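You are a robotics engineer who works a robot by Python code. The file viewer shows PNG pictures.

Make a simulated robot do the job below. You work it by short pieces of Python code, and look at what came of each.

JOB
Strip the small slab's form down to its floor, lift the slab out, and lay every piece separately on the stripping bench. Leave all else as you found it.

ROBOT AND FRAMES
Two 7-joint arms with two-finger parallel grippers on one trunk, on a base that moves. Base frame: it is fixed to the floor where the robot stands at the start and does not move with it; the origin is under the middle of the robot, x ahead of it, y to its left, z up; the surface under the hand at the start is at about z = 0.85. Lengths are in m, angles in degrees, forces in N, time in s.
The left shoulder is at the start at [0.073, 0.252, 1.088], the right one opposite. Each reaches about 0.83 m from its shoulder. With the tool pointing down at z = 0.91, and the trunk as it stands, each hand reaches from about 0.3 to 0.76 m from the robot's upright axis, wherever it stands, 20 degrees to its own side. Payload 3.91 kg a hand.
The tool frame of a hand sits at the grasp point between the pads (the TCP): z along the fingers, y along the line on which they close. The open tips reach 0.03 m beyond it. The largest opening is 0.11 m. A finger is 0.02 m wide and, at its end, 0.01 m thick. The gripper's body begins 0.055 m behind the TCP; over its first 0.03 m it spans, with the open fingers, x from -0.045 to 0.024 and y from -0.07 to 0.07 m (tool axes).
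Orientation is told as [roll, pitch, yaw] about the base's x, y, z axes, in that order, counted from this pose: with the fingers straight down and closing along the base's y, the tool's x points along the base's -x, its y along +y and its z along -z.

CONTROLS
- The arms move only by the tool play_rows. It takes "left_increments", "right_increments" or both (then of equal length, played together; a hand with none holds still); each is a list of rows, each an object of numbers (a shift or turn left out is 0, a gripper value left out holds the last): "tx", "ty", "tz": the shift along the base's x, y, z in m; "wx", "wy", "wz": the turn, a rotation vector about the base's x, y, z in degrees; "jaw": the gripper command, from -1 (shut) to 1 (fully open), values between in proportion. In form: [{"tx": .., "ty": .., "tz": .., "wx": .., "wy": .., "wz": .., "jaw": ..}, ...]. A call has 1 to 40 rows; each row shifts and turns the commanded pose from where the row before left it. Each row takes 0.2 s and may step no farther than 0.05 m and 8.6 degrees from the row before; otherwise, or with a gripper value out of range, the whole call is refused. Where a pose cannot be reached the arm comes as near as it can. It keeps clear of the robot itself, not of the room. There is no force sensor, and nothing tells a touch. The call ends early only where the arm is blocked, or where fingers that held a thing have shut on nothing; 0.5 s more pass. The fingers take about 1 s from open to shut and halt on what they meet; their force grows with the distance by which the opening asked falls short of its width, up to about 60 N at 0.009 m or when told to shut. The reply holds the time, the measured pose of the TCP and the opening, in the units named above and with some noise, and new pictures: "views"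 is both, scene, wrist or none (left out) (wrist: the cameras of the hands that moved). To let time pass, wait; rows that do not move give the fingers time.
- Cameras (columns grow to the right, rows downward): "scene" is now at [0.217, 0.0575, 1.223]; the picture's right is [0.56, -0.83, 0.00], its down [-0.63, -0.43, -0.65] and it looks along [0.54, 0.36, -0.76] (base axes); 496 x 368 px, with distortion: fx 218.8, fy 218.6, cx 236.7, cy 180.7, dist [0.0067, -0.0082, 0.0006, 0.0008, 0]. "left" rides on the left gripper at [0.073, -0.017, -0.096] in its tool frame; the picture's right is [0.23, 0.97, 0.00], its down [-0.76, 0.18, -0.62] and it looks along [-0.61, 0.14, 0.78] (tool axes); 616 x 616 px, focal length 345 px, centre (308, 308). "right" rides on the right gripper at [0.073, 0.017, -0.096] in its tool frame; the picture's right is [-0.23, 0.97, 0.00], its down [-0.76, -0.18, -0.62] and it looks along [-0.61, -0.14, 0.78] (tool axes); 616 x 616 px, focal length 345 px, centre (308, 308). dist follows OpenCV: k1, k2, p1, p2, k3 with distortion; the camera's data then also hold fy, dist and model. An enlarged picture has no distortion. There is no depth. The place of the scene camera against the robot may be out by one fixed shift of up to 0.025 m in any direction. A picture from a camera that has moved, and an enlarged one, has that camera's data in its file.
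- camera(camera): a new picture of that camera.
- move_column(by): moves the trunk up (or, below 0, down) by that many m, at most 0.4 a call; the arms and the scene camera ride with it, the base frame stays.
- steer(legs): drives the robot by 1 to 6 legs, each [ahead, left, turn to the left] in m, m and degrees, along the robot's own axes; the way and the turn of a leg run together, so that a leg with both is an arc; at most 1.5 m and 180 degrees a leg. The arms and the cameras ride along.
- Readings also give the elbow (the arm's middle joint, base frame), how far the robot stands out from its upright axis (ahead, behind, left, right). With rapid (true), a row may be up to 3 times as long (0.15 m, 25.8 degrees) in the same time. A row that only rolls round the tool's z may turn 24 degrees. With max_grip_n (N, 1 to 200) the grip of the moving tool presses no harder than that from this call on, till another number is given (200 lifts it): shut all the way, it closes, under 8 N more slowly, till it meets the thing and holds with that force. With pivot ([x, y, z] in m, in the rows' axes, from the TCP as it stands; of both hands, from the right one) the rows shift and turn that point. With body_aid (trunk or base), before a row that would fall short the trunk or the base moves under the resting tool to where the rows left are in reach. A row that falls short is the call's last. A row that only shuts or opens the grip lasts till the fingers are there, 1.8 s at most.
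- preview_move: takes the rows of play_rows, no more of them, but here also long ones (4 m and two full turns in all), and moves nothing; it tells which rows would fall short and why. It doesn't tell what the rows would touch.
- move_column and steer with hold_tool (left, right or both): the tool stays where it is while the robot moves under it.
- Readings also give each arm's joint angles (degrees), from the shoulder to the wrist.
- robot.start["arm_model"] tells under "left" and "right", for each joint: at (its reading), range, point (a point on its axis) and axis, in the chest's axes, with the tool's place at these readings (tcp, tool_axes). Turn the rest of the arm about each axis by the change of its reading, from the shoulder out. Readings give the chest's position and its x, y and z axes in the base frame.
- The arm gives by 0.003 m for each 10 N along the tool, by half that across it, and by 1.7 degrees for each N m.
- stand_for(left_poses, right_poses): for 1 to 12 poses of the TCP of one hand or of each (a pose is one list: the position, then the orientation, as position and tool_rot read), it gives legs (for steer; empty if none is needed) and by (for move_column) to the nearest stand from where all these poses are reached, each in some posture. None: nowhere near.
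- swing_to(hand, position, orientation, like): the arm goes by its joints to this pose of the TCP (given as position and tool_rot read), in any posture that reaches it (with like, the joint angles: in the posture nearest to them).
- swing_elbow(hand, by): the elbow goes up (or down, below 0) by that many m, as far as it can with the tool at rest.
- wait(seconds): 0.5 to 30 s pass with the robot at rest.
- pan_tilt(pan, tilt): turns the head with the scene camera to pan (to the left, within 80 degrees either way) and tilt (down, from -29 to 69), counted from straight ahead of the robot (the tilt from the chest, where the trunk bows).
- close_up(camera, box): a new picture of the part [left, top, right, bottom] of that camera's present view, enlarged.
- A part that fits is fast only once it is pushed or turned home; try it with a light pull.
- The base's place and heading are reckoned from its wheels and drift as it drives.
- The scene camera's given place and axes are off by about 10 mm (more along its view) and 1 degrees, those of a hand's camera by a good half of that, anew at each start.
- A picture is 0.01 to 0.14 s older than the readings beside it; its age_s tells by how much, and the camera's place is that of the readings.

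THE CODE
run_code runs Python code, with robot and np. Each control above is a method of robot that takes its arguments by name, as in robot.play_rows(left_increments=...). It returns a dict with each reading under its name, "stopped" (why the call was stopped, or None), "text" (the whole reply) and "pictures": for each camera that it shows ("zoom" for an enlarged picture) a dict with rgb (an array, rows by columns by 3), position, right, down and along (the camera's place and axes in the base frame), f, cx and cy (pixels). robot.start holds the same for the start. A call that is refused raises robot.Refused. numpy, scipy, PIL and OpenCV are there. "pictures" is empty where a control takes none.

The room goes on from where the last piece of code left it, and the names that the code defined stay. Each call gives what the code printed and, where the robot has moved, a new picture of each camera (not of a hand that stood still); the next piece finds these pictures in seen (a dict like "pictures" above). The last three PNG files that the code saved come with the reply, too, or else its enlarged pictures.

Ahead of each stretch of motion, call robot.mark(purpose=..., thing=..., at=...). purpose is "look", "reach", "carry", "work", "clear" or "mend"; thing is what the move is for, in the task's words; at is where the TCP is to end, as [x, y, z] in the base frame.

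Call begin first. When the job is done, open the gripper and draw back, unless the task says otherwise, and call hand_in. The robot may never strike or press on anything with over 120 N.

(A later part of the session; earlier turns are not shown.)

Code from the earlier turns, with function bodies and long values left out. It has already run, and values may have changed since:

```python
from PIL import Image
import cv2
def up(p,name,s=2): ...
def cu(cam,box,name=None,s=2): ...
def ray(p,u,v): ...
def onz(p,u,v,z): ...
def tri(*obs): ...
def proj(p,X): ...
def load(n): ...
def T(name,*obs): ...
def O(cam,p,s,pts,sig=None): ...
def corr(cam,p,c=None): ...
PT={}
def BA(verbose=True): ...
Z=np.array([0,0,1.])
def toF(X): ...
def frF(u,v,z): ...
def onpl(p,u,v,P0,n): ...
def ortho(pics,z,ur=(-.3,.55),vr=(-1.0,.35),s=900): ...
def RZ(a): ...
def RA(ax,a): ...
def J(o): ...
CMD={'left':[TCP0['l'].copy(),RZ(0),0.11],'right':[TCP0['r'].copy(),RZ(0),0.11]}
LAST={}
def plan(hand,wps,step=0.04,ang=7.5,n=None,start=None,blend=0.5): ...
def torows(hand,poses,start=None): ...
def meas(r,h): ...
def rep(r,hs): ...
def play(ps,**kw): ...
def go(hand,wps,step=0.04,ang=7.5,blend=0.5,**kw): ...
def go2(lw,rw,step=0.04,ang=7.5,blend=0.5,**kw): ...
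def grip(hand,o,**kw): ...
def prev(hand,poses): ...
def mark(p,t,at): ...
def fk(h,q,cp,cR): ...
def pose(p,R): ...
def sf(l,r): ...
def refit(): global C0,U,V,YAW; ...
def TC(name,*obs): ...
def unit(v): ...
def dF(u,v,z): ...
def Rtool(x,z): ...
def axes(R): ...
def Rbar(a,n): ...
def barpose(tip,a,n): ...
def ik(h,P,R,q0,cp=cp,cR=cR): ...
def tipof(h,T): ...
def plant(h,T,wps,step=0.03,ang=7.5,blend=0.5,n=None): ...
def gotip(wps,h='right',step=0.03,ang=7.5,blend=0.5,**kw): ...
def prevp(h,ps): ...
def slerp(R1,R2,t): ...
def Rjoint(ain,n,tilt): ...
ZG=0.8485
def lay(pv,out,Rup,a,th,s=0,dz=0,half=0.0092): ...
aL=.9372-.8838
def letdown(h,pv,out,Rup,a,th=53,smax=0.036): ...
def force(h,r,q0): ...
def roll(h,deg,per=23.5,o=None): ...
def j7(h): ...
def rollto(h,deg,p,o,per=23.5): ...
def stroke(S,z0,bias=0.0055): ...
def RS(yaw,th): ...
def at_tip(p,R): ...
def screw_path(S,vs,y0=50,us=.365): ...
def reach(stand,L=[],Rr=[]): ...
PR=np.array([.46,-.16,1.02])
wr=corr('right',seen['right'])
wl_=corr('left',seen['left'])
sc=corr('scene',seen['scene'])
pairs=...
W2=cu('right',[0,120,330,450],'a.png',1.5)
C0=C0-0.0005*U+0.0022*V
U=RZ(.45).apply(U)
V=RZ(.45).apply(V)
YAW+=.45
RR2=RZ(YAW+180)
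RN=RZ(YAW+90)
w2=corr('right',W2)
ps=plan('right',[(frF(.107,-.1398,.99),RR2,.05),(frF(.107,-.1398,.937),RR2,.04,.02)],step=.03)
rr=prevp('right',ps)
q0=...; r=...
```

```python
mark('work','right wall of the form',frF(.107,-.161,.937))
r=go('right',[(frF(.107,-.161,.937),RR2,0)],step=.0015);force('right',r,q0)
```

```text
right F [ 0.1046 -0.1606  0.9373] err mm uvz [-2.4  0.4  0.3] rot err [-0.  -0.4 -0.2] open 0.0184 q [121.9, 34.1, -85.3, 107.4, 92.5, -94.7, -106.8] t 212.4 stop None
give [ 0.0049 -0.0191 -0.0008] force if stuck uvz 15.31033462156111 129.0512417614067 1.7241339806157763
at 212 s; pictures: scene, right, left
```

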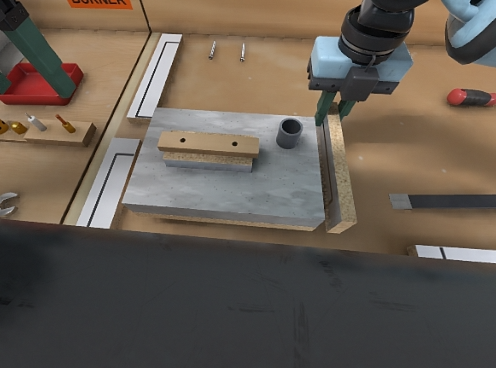

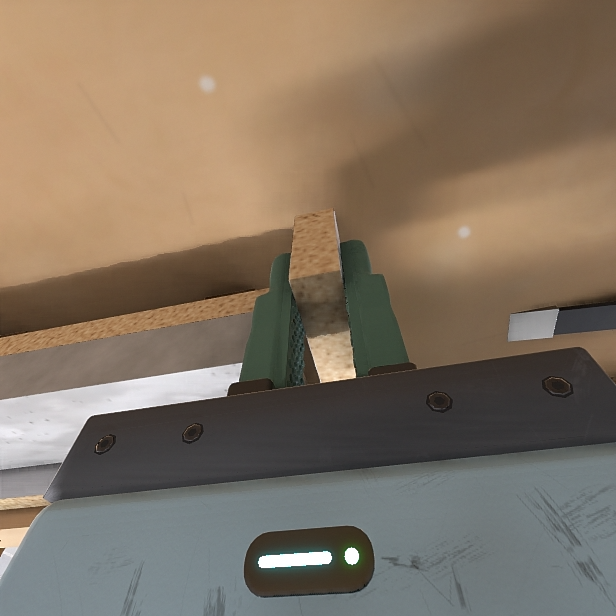

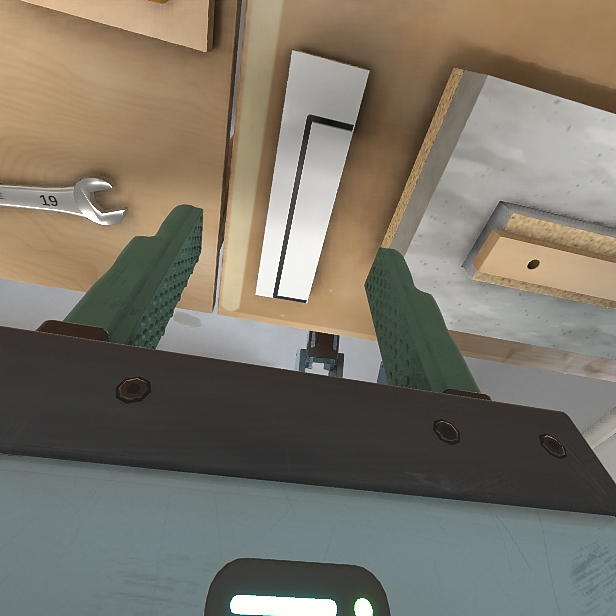

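```python
pvR=frF(.075,-.187,ZG)
ps=plan('right',[(frF(.097,-.188,.93),RA(U,12)*RR2,0),(*lay(pvR,-V,RR2,aL,53,dz=.012),0),(*lay(pvR,-V,RR2,aL,53,dz=.001),0,.008)])
ld=letdown('right',pvR,-V,RR2,aL);rr=prevp('right',ps+ld)
if 'every row' in rr['text']:
    mark('carry','right wall of the form',ps[-1][0]);r=play({'right':ps})
    if not r['stopped']:
        mark('clear','right wall of the form',ld[-1][0]);r=play({'right':ld})
T1=cu('scene',[140,90,320,225],'a.png',2.5)
T2=cu('left',[416,130,616,330],'b.png',1.5)
```

```text
20 every row is in reach
right F [ 0.0727 -0.223   0.8884] err mm uvz [-2.3  1.1 -0.6] rot err [ 0.3 -0.2 -0.1] open 0.0184 q [91.1, 66.5, -69.7, 114.7, 120.3, -53.4, -149.6] t 214.9 stop None
right F [ 0.0727 -0.2552  0.9429] err mm uvz [-2.3  1.6  0.3] rot err [ 0.2 -0.1 -0.1] open 0.0769 q [96.0, 71.0, -66.5, 114.3, 126.6, -60.4, -149.7] t 217.1 stop None
at 217 s; pictures: scene, right, a.png, b.png
```

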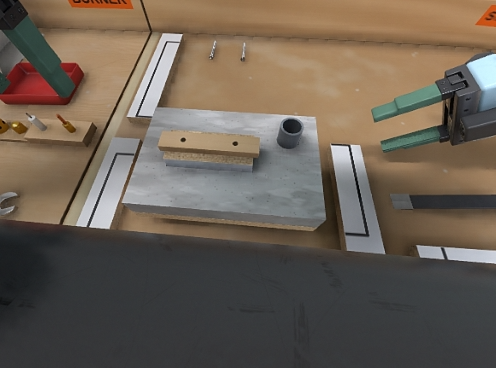

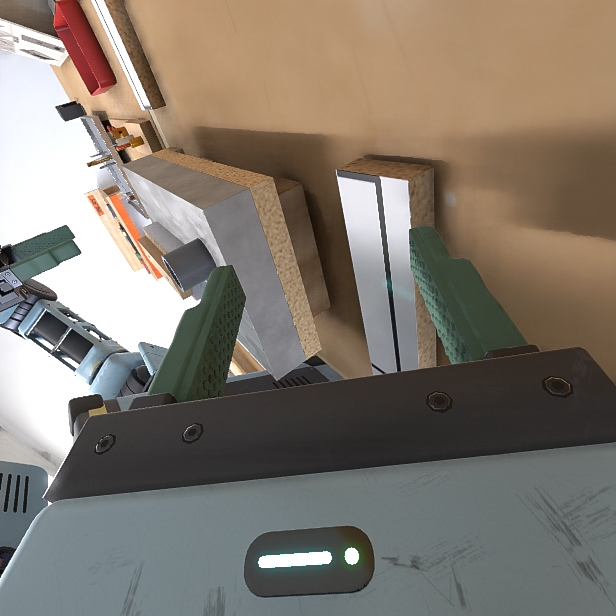

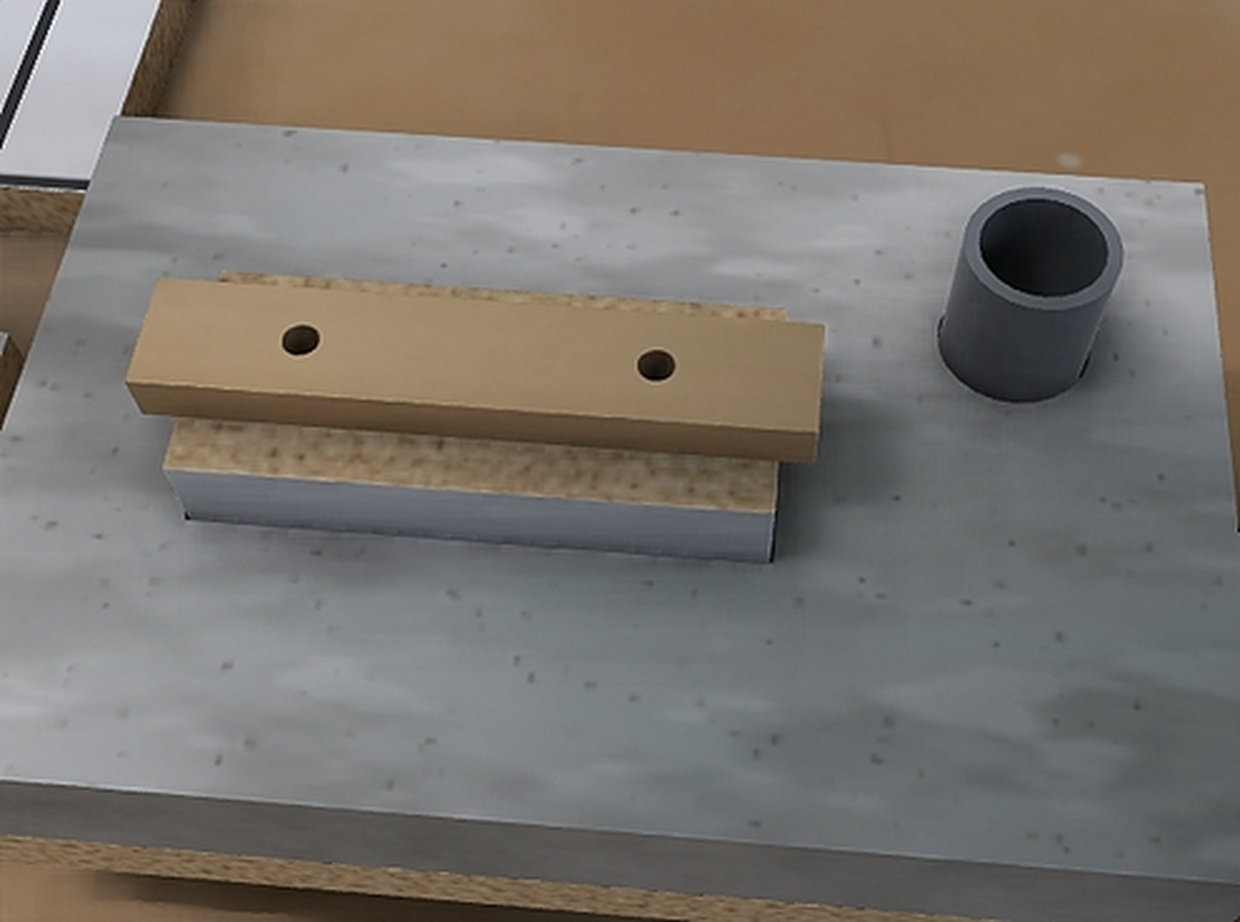

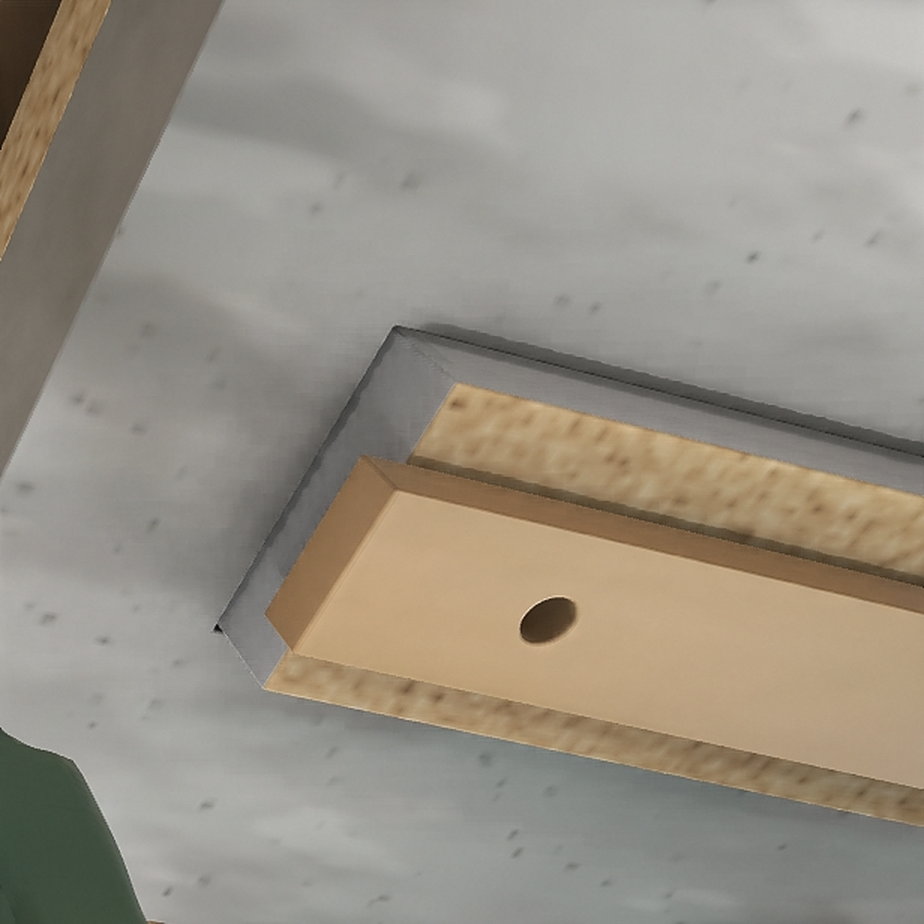

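```python
pc=toF(TC('pipe top',('right',W2,489,626,1.5),('scene',T1,1043,247,2.5)))
print(toF(onz(w2,489/1.5,626/1.5,pc[2])))
RP=RZ(YAW+125);PP=(float(pc[0]),float(pc[1]))
ps=plan('right',[(frF(.06,-.2,1.0),slerp(CMD['right'][1],RP,.4),.07),(frF(*PP,1.018),RP,.058),(frF(*PP,.972),RP,.052,.02)],step=.035);rr=prevp('right',ps)
if 'every row' in rr['text'] and abs(pc[0]-.036)<.005 and abs(pc[1]+.085)<.005:
    mark('reach','pipe sleeve of the form',frF(*PP,.972));r=play({'right':ps})
    if not r['stopped'] and r['right_position'][2]<.976:
        r=grip('right',0);q0=r['right_joint angles'];pg=toF(r['right_position'])
        mark('work','pipe sleeve of the form',frF(*PP,.985))
        r=go('right',[(frF(*PP,.985),RP,0)],step=.004);force('right',r,q0)
T3=cu('scene',[190,70,370,235],'a.png',2)
```

```text
pipe top [ 0.0351 -0.0851  0.9677] [0.0005, 0.0005]
[ 0.0351 -0.0846  0.9677]
15 every row is in reach
right F [ 0.0342 -0.0836  0.9729] err mm uvz [-0.8  1.5  0.9] rot err [-0.1 -0.1 -0.1] open 0.0541 q [130.2, 23.9, -86.4, 114.1, 101.0, -93.3, -34.3] t 220.4 stop None
right F [ 0.0342 -0.0837  0.9729] err mm uvz [-0.8  1.4  0.9] rot err [-0.1 -0.1 -0.1] open 0.0308 q [130.2, 23.9, -86.4, 114.2, 100.9, -93.3, -34.3] t 221.2 stop None
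right F [ 0.0327 -0.0829  0.9844] err mm uvz [-2.4  2.2 -0.6] rot err [-0.1 -0.1 -0.2] open 0.0308 q [131.1, 23.7, -85.3, 113.6, 102.3, -94.4, -34.3] t 222.5 stop None
give [-0.0004  0.0003  0.0119] force if stuck uvz 18.0462892092263 -16.96811401551013 -37.49864002536625
at 223 s; pictures: scene, right, a.png
```

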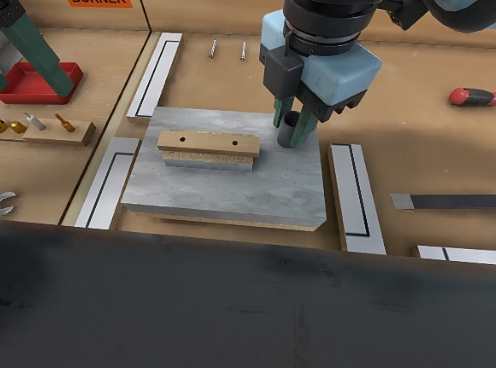

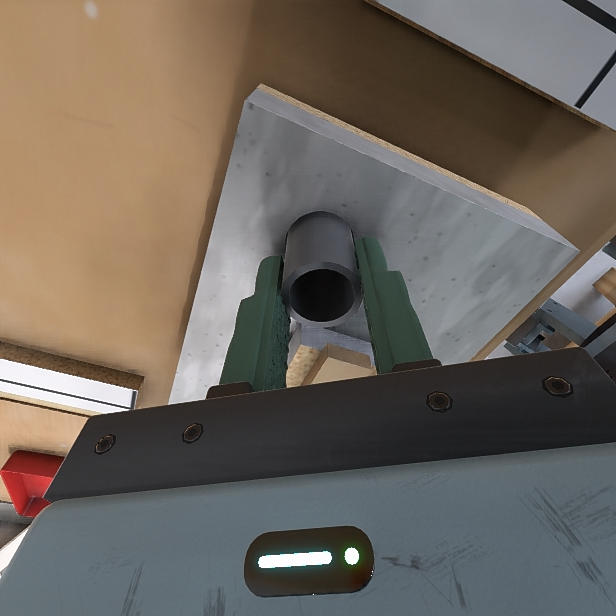

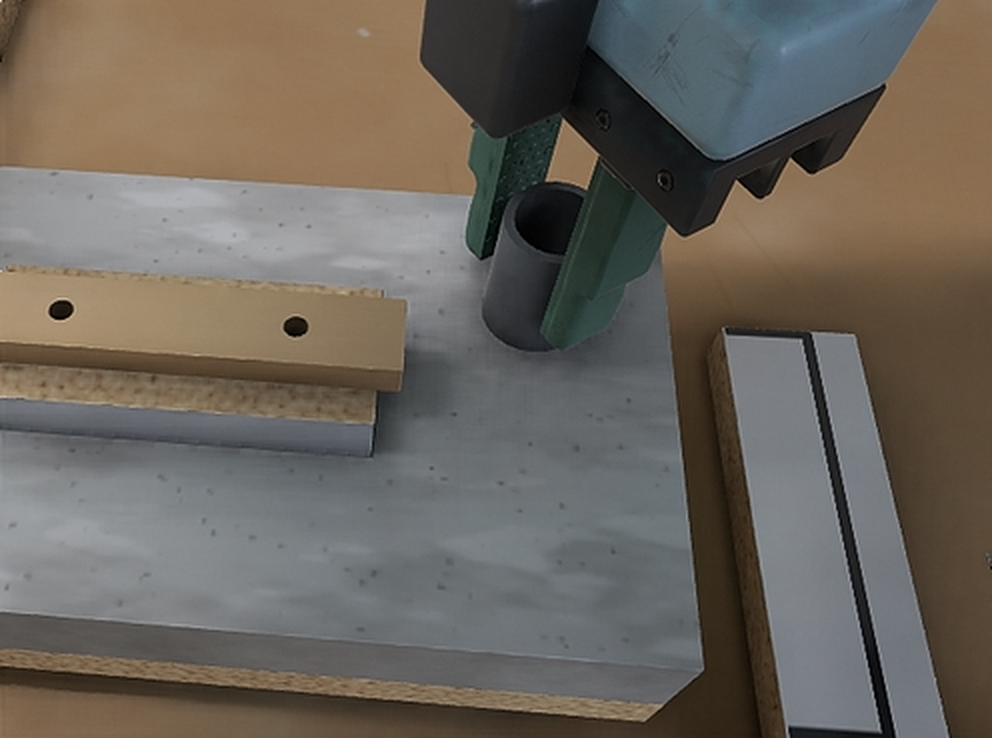

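```python
mark('carry','pipe sleeve of the form',frF(.11,-.52,.9175))
r=go('right',[(frF(*PP,1.026),RP,0)],step=.015)
T3=cu('scene',[230,50,370,155],'a.png',2)
```

```text
right F [ 0.0334 -0.0831  1.025 ] err mm uvz [-1.6  2.  -1. ] rot err [-0.1 -0.1 -0.1] open 0.0308 q [135.2, 23.3, -82.8, 111.3, 107.3, -97.1, -35.2] t 223.8 stop None
at 224 s; pictures: scene, right, a.png
```

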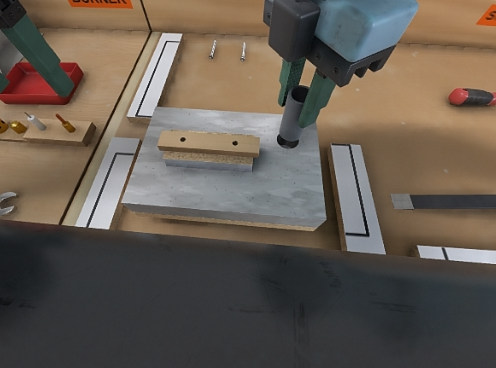

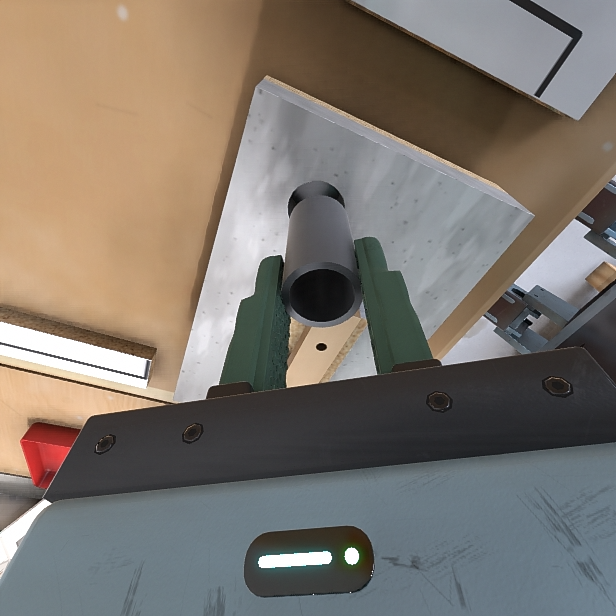

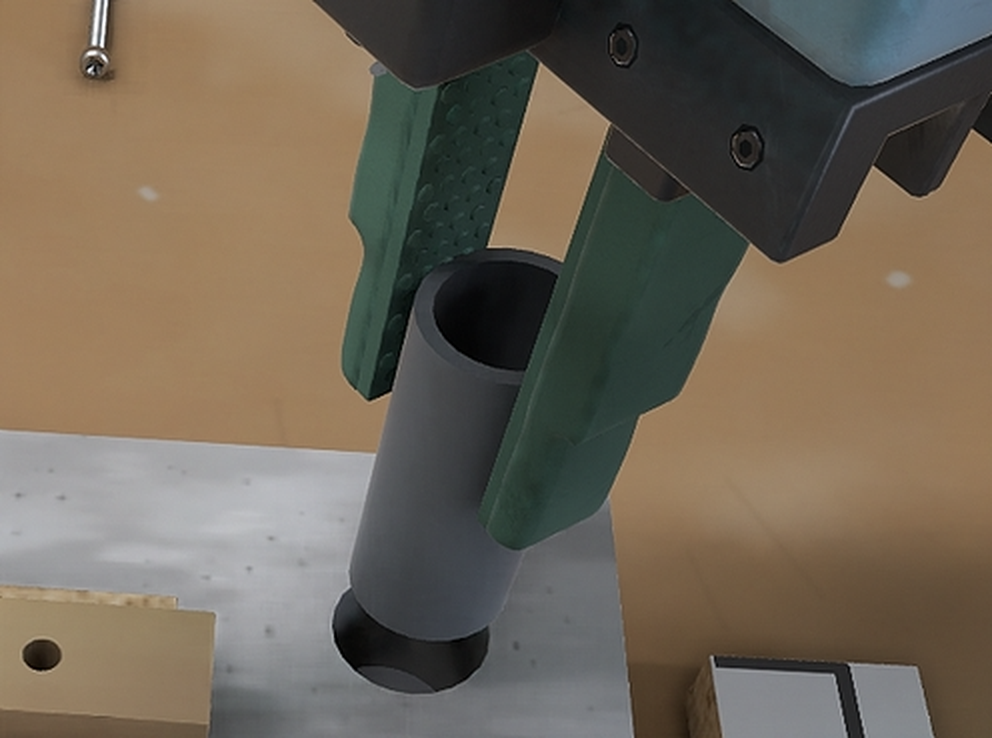

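```python
print('pipe bottom',toF(onpl(corr('scene',T3),430/2,640/2,frF(.0195,0,0),U)))
ps=plan('right',[(frF(.085,-.36,1.0),RN,0),(frF(.11,-.52,.945),RN,0),(frF(.11,-.52,.918),RN,0,.012)],step=.045);rr=prevp('right',ps)
r=play({'right':ps})
mark('clear','pipe sleeve of the form',frF(.11,-.52,.97))
r=grip('right',.05)
ps=plan('right',[(frF(.11,-.52,.975),RN,.05,.03),(frF(.05,-.22,1.02),RN,.05),(frF(0,.02,1.015),RN,.048)],step=.045);rr=prevp('right',ps)
if 'every row' in rr['text']:
    mark('reach','batten of the blockout',frF(0,.02,.9895));r=play({'right':ps})
    K1=cu('right',[130,20,500,390],'a.png',1.5)
```

```text
pipe bottom [ 0.0195 -0.086   0.9533]
15 every row is in reach
right F [ 0.1094 -0.5172  0.918 ] err mm uvz [-0.6  2.8  0. ] rot err [-0.1 -0.   0.1] open 0.0308 q [123.6, 74.9, -90.2, 95.2, 90.9, -92.6, -69.9] t 227.1 stop None
right F [ 0.1099 -0.5177  0.9168] err mm uvz [-0.1  2.3 -1.2] rot err [-0.1 -0.   0.1] open 0.0499 q [123.5, 74.9, -90.2, 95.3, 90.9, -92.5, -69.9] t 227.7 stop None
17 every row is in reach
right F [-0.0029  0.021   1.0148] err mm uvz [-2.9  1.  -0.2] rot err [-0.2 -0.   0. ] open 0.0499 q [137.5, 5.8, -85.6, 103.8, 107.7, -91.9, 8.7] t 231.5 stop None
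at 231 s; pictures: scene, right, a.png
```

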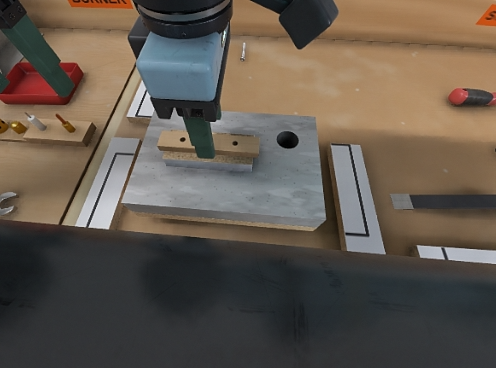

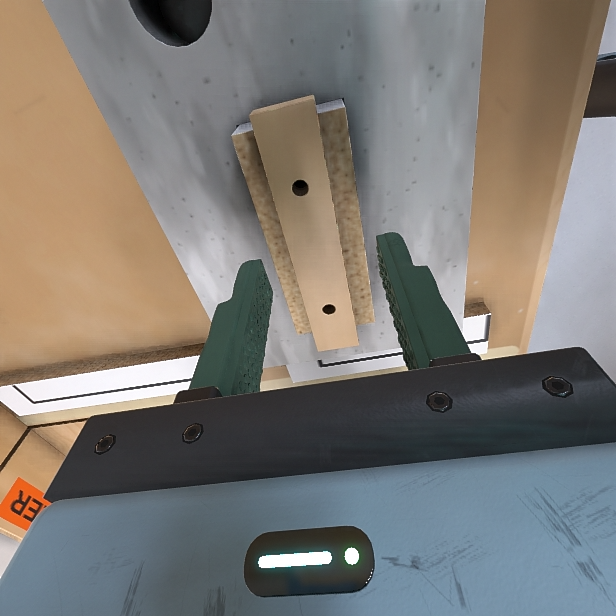

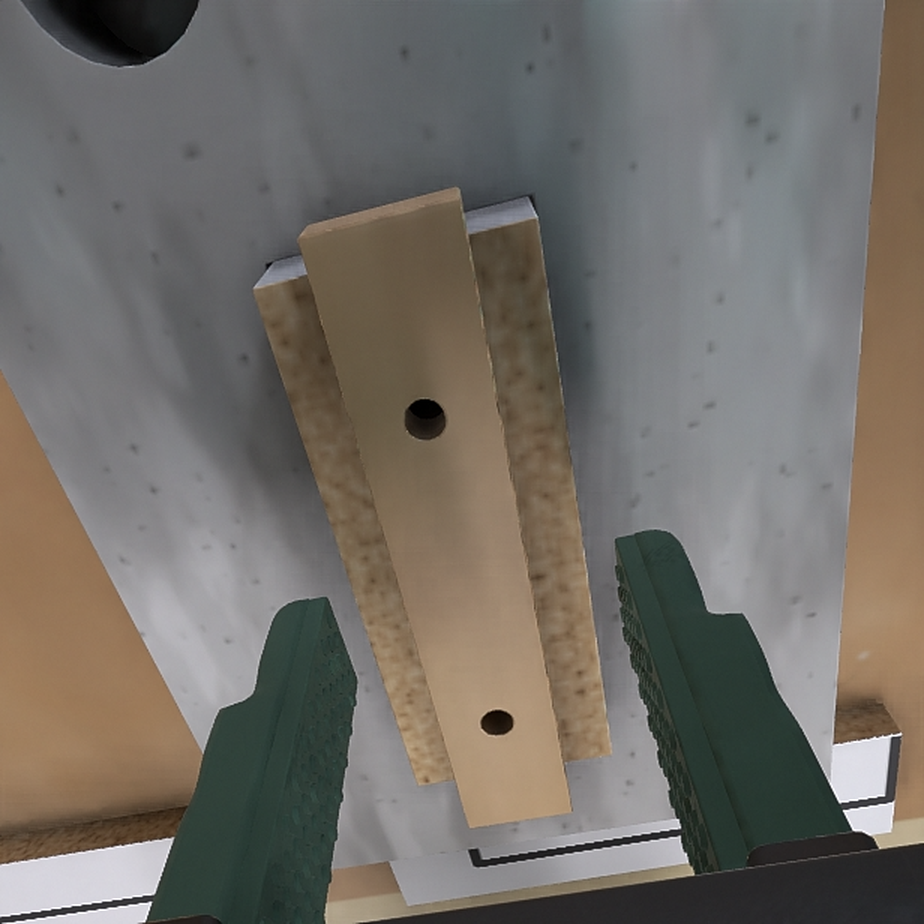

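```python
k1=corr('right',K1)
h1=toF(onz(k1,425/1.5,419/1.5,.9665));h2=toF(onz(k1,497/1.5,722/1.5,.9665));print(h1,h2)
kc=np.array([toF(onz(k1,u/1.5,v/1.5,.956)) for u,v in ((254,289),(539,217),(418,785),(611,754))]);print(kc)
ub=(h1[0]+h2[0])/2+.002
r=go('right',[(frF(ub,.02,.9895),RN,.042)],step=.02)
r=grip('right',0)
mark('carry','batten of the blockout',frF(.09,-.365,.8825))
r=go('right',[(frF(ub+.002,.012,1.012),RN,0)],step=.015)
T3=cu('scene',[130,80,310,215],'a.png',2)
```

```text
[ 0.0012 -0.011   0.9665] [0.0019 0.0599 0.9665]
[[ 0.026  -0.036   0.956 ]
 [-0.024  -0.0357  0.956 ]
 [ 0.0271  0.0845  0.956 ]
 [-0.0227  0.0846  0.956 ]]
right F [0.0028 0.0227 0.989 ] err mm uvz [-0.7  2.7 -0.5] rot err [-0.2 -0.   0. ] open 0.0415 q [135.0, 5.7, -87.7, 104.2, 104.7, -90.2, 8.6] t 232.7 stop None
right F [0.0027 0.0227 0.9892] err mm uvz [-0.8  2.7 -0.3] rot err [-0.2 -0.   0. ] open 0.0246 q [135.0, 5.7, -87.7, 104.2, 104.7, -90.2, 8.6] t 233.5 stop None
right F [0.0029 0.0143 1.0132] err mm uvz [-2.7  2.3  1.2] rot err [-0.2  0.1  0. ] open 0.0246 q [136.7, 6.9, -85.4, 104.0, 107.0, -92.5, 7.9] t 234.6 stop None
at 235 s; pictures: scene, right, a.png
```

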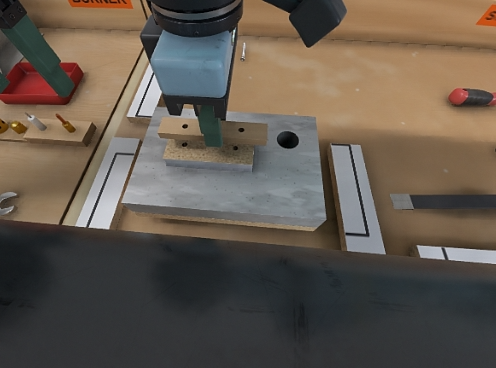

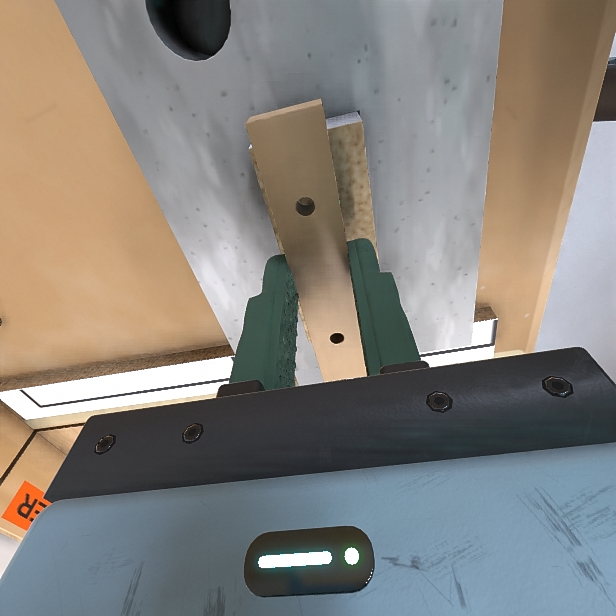

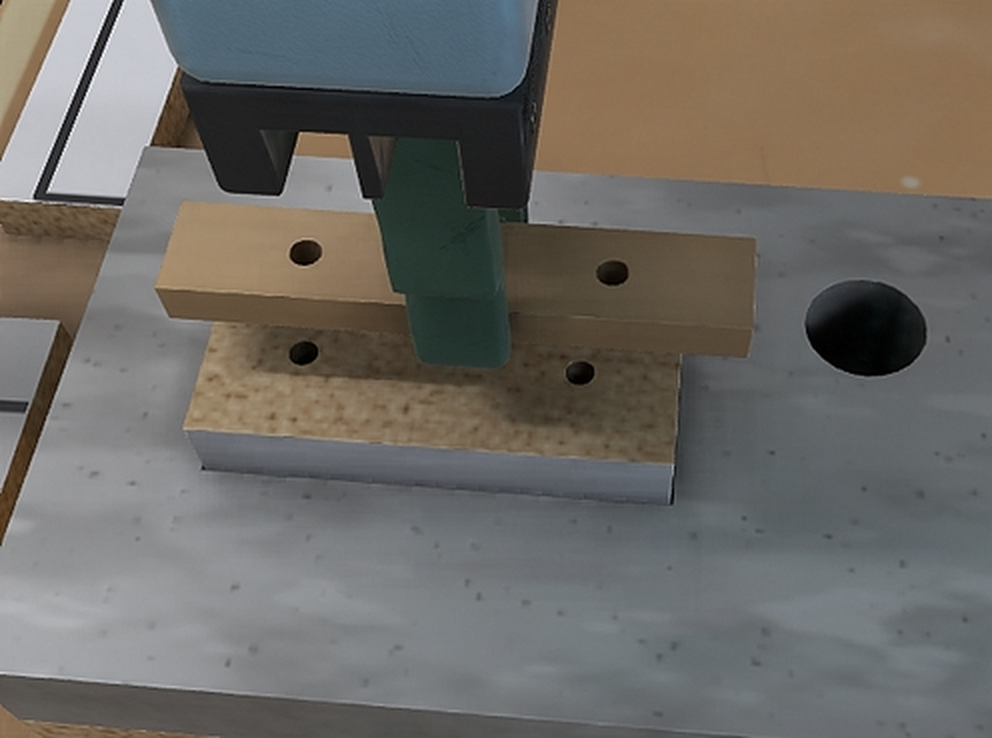

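```python
ps=plan('right',[(frF(.06,-.25,.995),RN,0),(frF(.09,-.365,.908),RN,0),(frF(.09,-.365,.8822),RN,0,.012)],step=.045);rr=prevp('right',ps)
r=play({'right':ps})
mark('clear','batten of the blockout',frF(.09,-.365,.92))
r=grip('right',.042)
ps=plan('right',[(frF(.09,-.36,.915),RN,.045,.03),(frF(.055,-.19,1.005),RN,.07),(frF(.003,.021,1.012),RN,.072),(frF(.003,.022,.971),RN,.068,.018)],step=.045);rr=prevp('right',ps)
if 'every row' in rr['text']:
    mark('reach','blockout of the form',frF(.003,.022,.971));r=play({'right':ps})
    if not r['stopped'] and r['right_position'][2]<.975:
        r=grip('right',0);q0=r['right_joint angles']
        mark('work','blockout of the form',frF(.003,.022,.984))
        r=go('right',[(frF(.003,.022,.984),RN,0)],step=.004);force('right',r,q0)
T3=cu('scene',[110,70,340,242],'a.png',2)
```

```text
14 every row is in reach
right F [ 0.0883 -0.3619  0.8824] err mm uvz [-1.7  3.1  0.2] rot err [-0.2 -0.   0. ] open 0.0246 q [122.0, 65.3, -94.2, 113.8, 89.2, -87.1, -41.7] t 237.9 stop None
right F [ 0.0882 -0.3618  0.8824] err mm uvz [-1.8  3.2  0.2] rot err [-0.2  0.1  0.1] open 0.0417 q [122.0, 65.3, -94.2, 113.8, 89.2, -87.1, -41.7] t 238.4 stop None
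15 every row is in reach
right F [0.0017 0.0237 0.971 ] err mm uvz [-1.3  1.7  0. ] rot err [-0.2 -0.1 -0.2] open 0.0699 q [133.3, 5.4, -89.1, 105.1, 102.6, -88.8, 9.5] t 241.7 stop None
right F [0.0005 0.0238 0.9709] err mm uvz [-2.5  1.8 -0.1] rot err [-0.2  0.1  0. ] open 0.0494 q [133.2, 5.4, -89.1, 105.1, 102.7, -88.8, 9.5] t 242.8 stop None
right F [0.0011 0.0242 0.9828] err mm uvz [-1.9  2.2 -1.2] rot err [-0.2  0.4  0. ] open 0.0494 q [134.0, 5.3, -87.9, 104.1, 104.1, -90.2, 8.9] t 244.3 stop None
give [0.0011 0.0002 0.0122] force if stuck uvz 5.7513805477612605 -13.98941742709158 -36.63521538530788
at 244 s; pictures: scene, right, a.png
```

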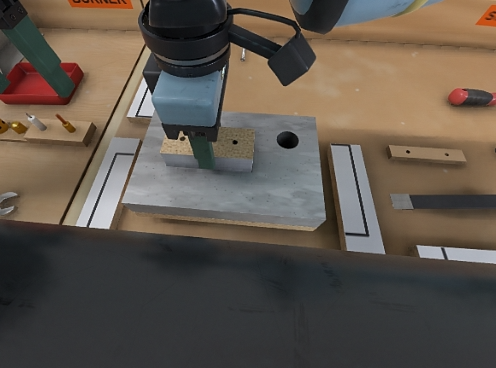

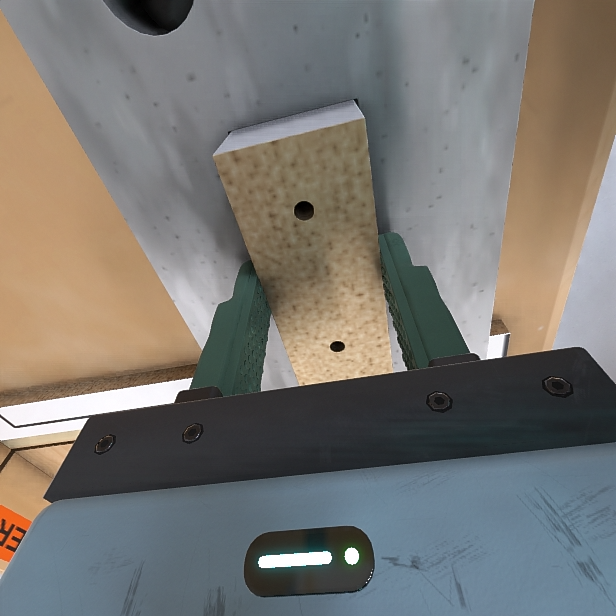

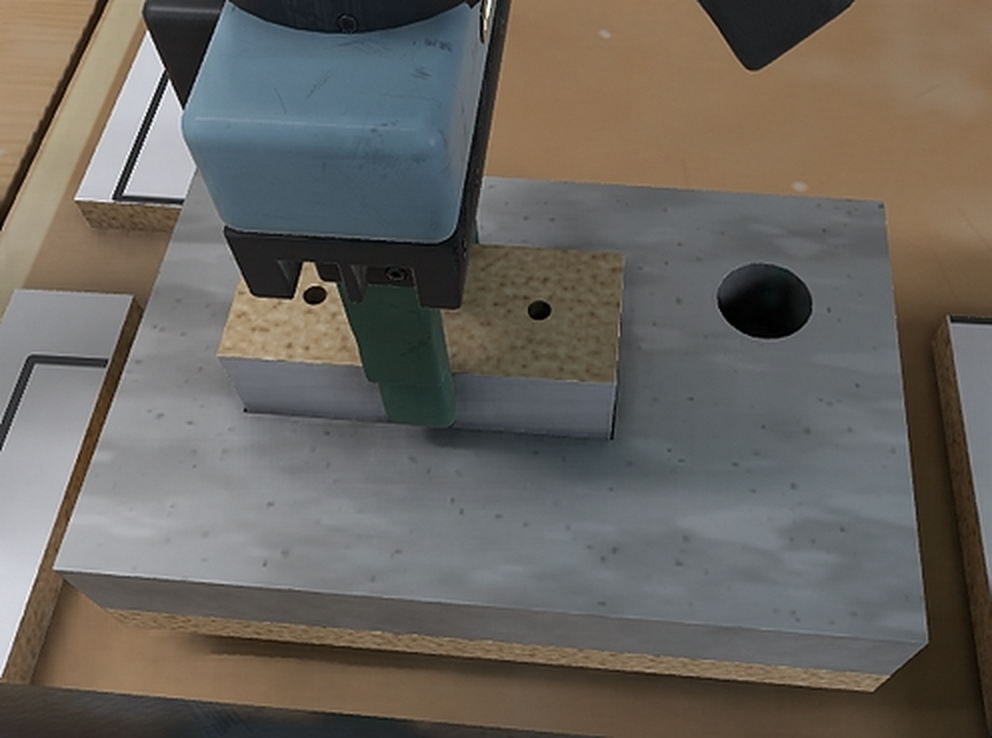

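```python
mark('carry','blockout of the form',frF(.2,-.33,.9168))
r=go('right',[(frF(.003,.022,1.022),RN,0)],step=.012)
if r['right_position'][2]>1.0185 and not r['stopped']:
    ps=plan('right',[(frF(.05,-.08,1.03),RN,0),(frF(.16,-.26,1.01),RN,0),(frF(.2,-.33,.942),RN,0),(frF(.2,-.33,.9168),RN,0,.012)],step=.045);rr=prevp('right',ps)
    if 'every row' in rr['text']:
        r=play({'right':ps})
T4=cu('scene',[110,70,340,242],'a.png',2.5)
T5=cu('left',[340,40,616,316],'b.png',1.5)
```

```text
right F [0.0017 0.0246 1.022 ] err mm uvz [-1.3  2.6  0. ] rot err [-0.1  0.1  0. ] open 0.0494 q [137.6, 5.4, -84.8, 102.3, 108.0, -92.9, 8.0] t 245.8 stop None
14 every row is in reach
right F [ 0.1984 -0.329   0.9164] err mm uvz [-1.6  1.  -0.4] rot err [-0.1 -0.   0. ] open 0.0494 q [123.7, 46.9, -91.4, 87.4, 92.0, -91.0, -49.6] t 249.2 stop None
at 249 s; pictures: scene, right, a.png, b.png
```

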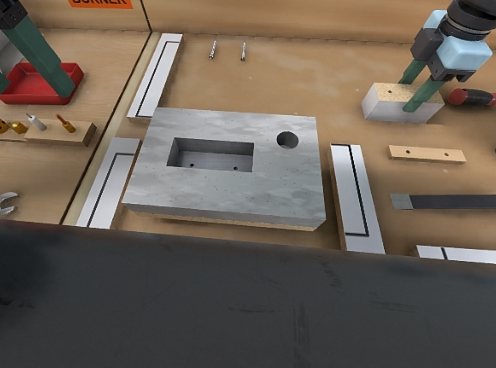

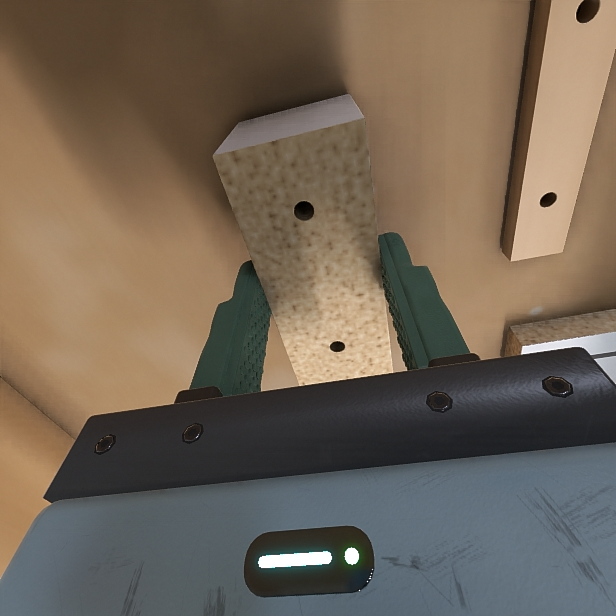

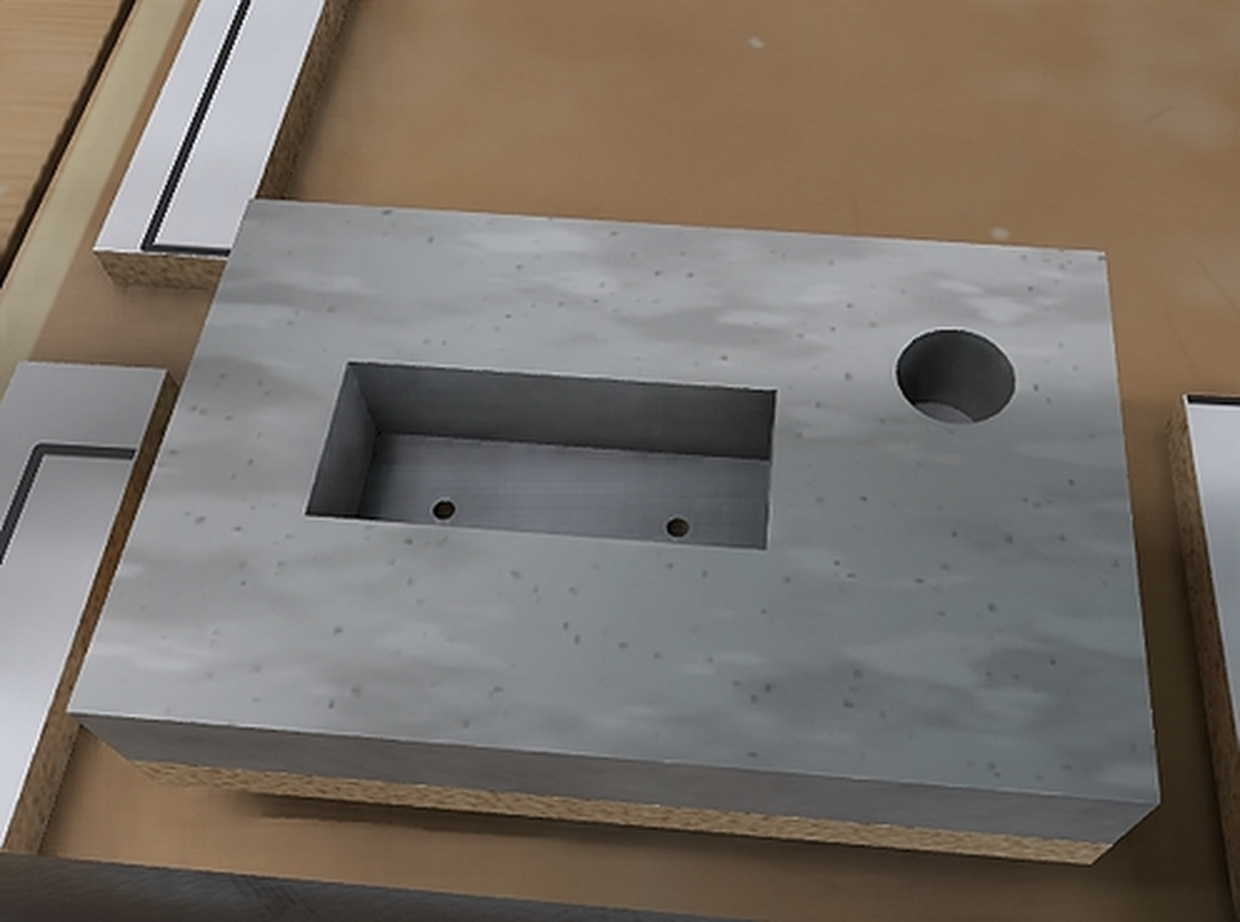

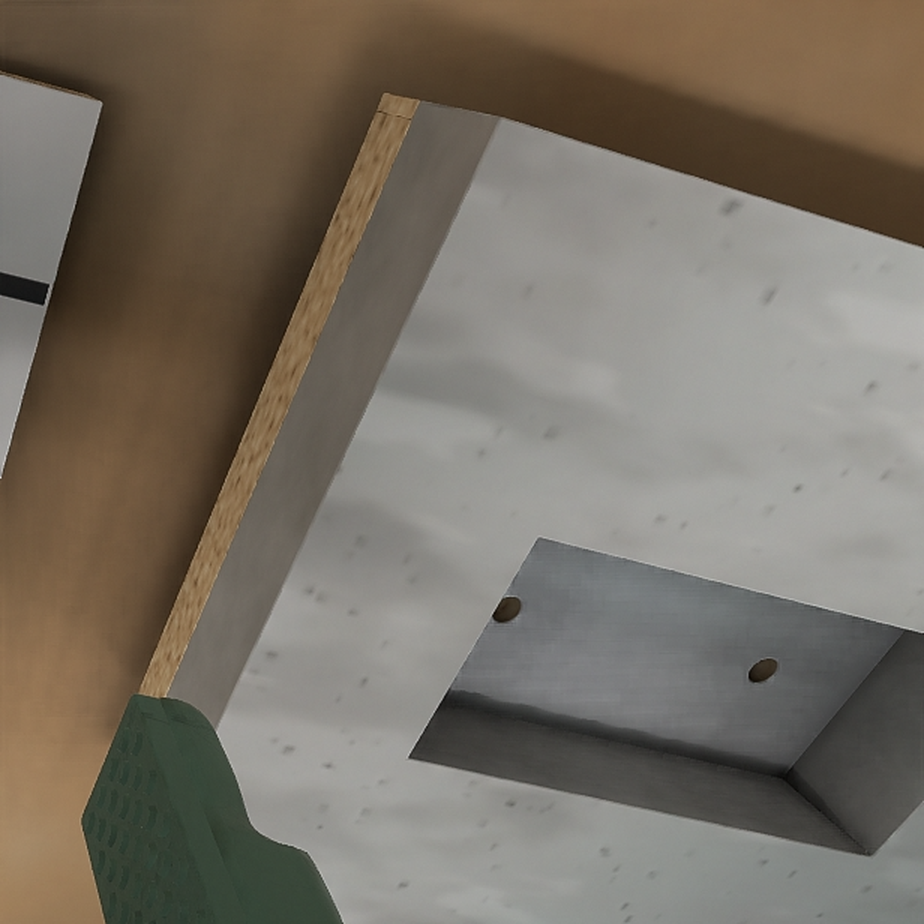

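```python
mark('clear','blockout of the form',frF(.2,-.33,.96))
r=grip('right',.07)
t4=corr('scene',T4)
print([toF(onz(t4,u/2.5,v/2.5,.9371)) for u,v in ((249,199),(1105,252),(1159,805),(69,711),(347,362),(777,390),(767,549),(304,515))])
t5=corr('left',T5);print([toF(onz(t5,u/1.5,v/1.5,.9371)) for u,v in ((501,118),(539,537),(408,758))])
RSL=RA(V,-11)*RR2
GL=frF(-.005,.1075,.941);GR=frF(-.004,-.085,.941);DS=dF(.215,-.04,-.0545)
def prev2(lw,rw):
    r=robot.preview_move(left_increments=torows('left',[(p,R,.08) for p,R in lw]),right_increments=torows('right',[(p,R,.1) for p,R in rw]));print(r['text']);return r
offs=[.05*Z,0*Z,.025*Z,dF(.11,-.02,.025),dF(.215,-.04,.02),DS]
rr=prev2([(CMD['left'][0],CMD['left'][1])]+[(GL+o,RSL) for o in offs],[(frF(.2,-.33,.97),RN)]+[(GR+o,RSL) for o in offs])
```

```text
right F [ 0.1984 -0.3289  0.9164] err mm uvz [-1.6  1.1 -0.4] rot err [-0.1 -0.   0. ] open 0.0698 q [123.7, 46.9, -91.4, 87.4, 92.0, -91.0, -49.6] t 250.0 stop None
[array([0.0858, 0.129 , 0.9371]), array([ 0.0847, -0.1314,  0.9371]), array([-0.086 , -0.1296,  0.9371]), array([-0.0838,  0.1293,  0.9371]), array([0.0259, 0.0852, 0.9371]), array([ 0.0258, -0.0363,  0.9371]), array([-0.0253, -0.036 ,  0.9371]), array([-0.0248,  0.0856,  0.9371])]
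[array([0.0839, 0.1284, 0.9371]), array([0.0248, 0.0848, 0.9371]), array([-0.0262,  0.0852,  0.9371])]
every row is in reach
at 250 s; pictures: scene, right
```

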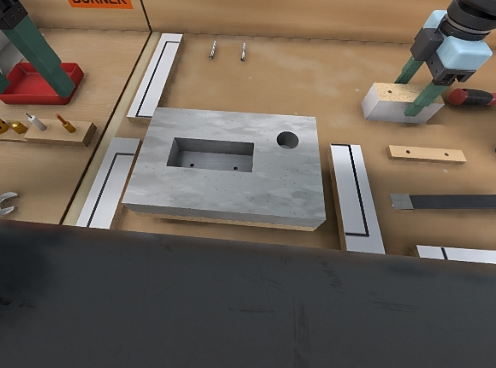

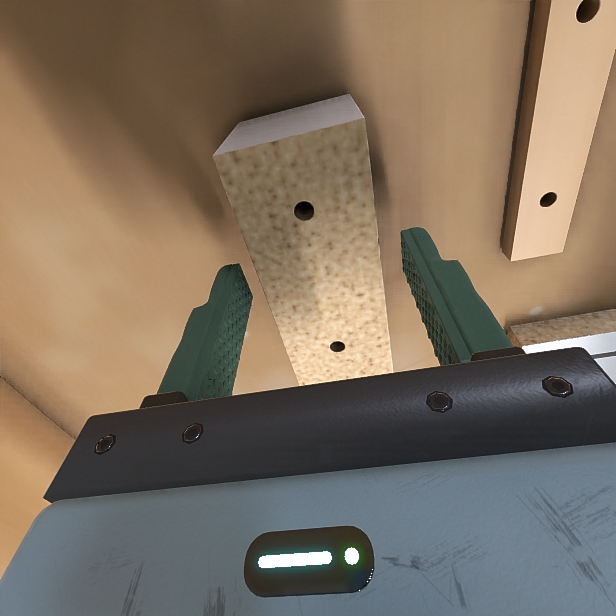

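```python
mark('reach','slab',GR)
r=go2([(GL+.048*Z,RSL,.066)],[(frF(.195,-.33,.965),RN,.07,.025),(frF(.12,-.23,1.005),slerp(RN,RSL,.45),.095),(GR+.048*Z,RSL,.11)])
wl_=corr('left',robot.camera(camera='left')['pictures']['left']);wr=corr('right',robot.camera(camera='right')['pictures']['right'])
def draw(p,name,polys,s=1.5):
    im=cv2.resize(np.asarray(p['rgb'],np.uint8),None,fx=s,fy=s,interpolation=cv2.INTER_CUBIC)
    for X in polys:
        c=(proj(p,X)+.5)*s-.5;cv2.circle(im,(int(round(c[0])),int(round(c[1]))),4,(255,0,0),1)
    Image.fromarray(im).save(name)
pts=[frF(u,v,.9371) for u in (-.0255,.0255) for v in (-.036,.085)]+[frF(u,v,.9371) for u in (-.085,.085) for v in (-.13,.1295)]
draw(wl_,'a.png',pts);draw(wr,'b.png',pts)
```

```text
left F [-0.0083  0.108   0.9888] err mm uvz [-3.3  0.5 -0.2] rot err [-0.3  0.2 -0.2] open 0.0668 q [146.4, 40.7, -97.0, 135.9, 99.9, -83.7, -86.0] t 253.7 stop None
right F [-0.0045 -0.0828  0.9889] err mm uvz [-0.5  2.2 -0.1] rot err [-0.  -0.1 -0.2] open 0.1084 q [133.1, 23.6, -84.3, 127.1, 94.8, -94.2, -76.4] t 253.7 stop None
at 254 s; pictures: scene, right, left, a.png, b.png
```

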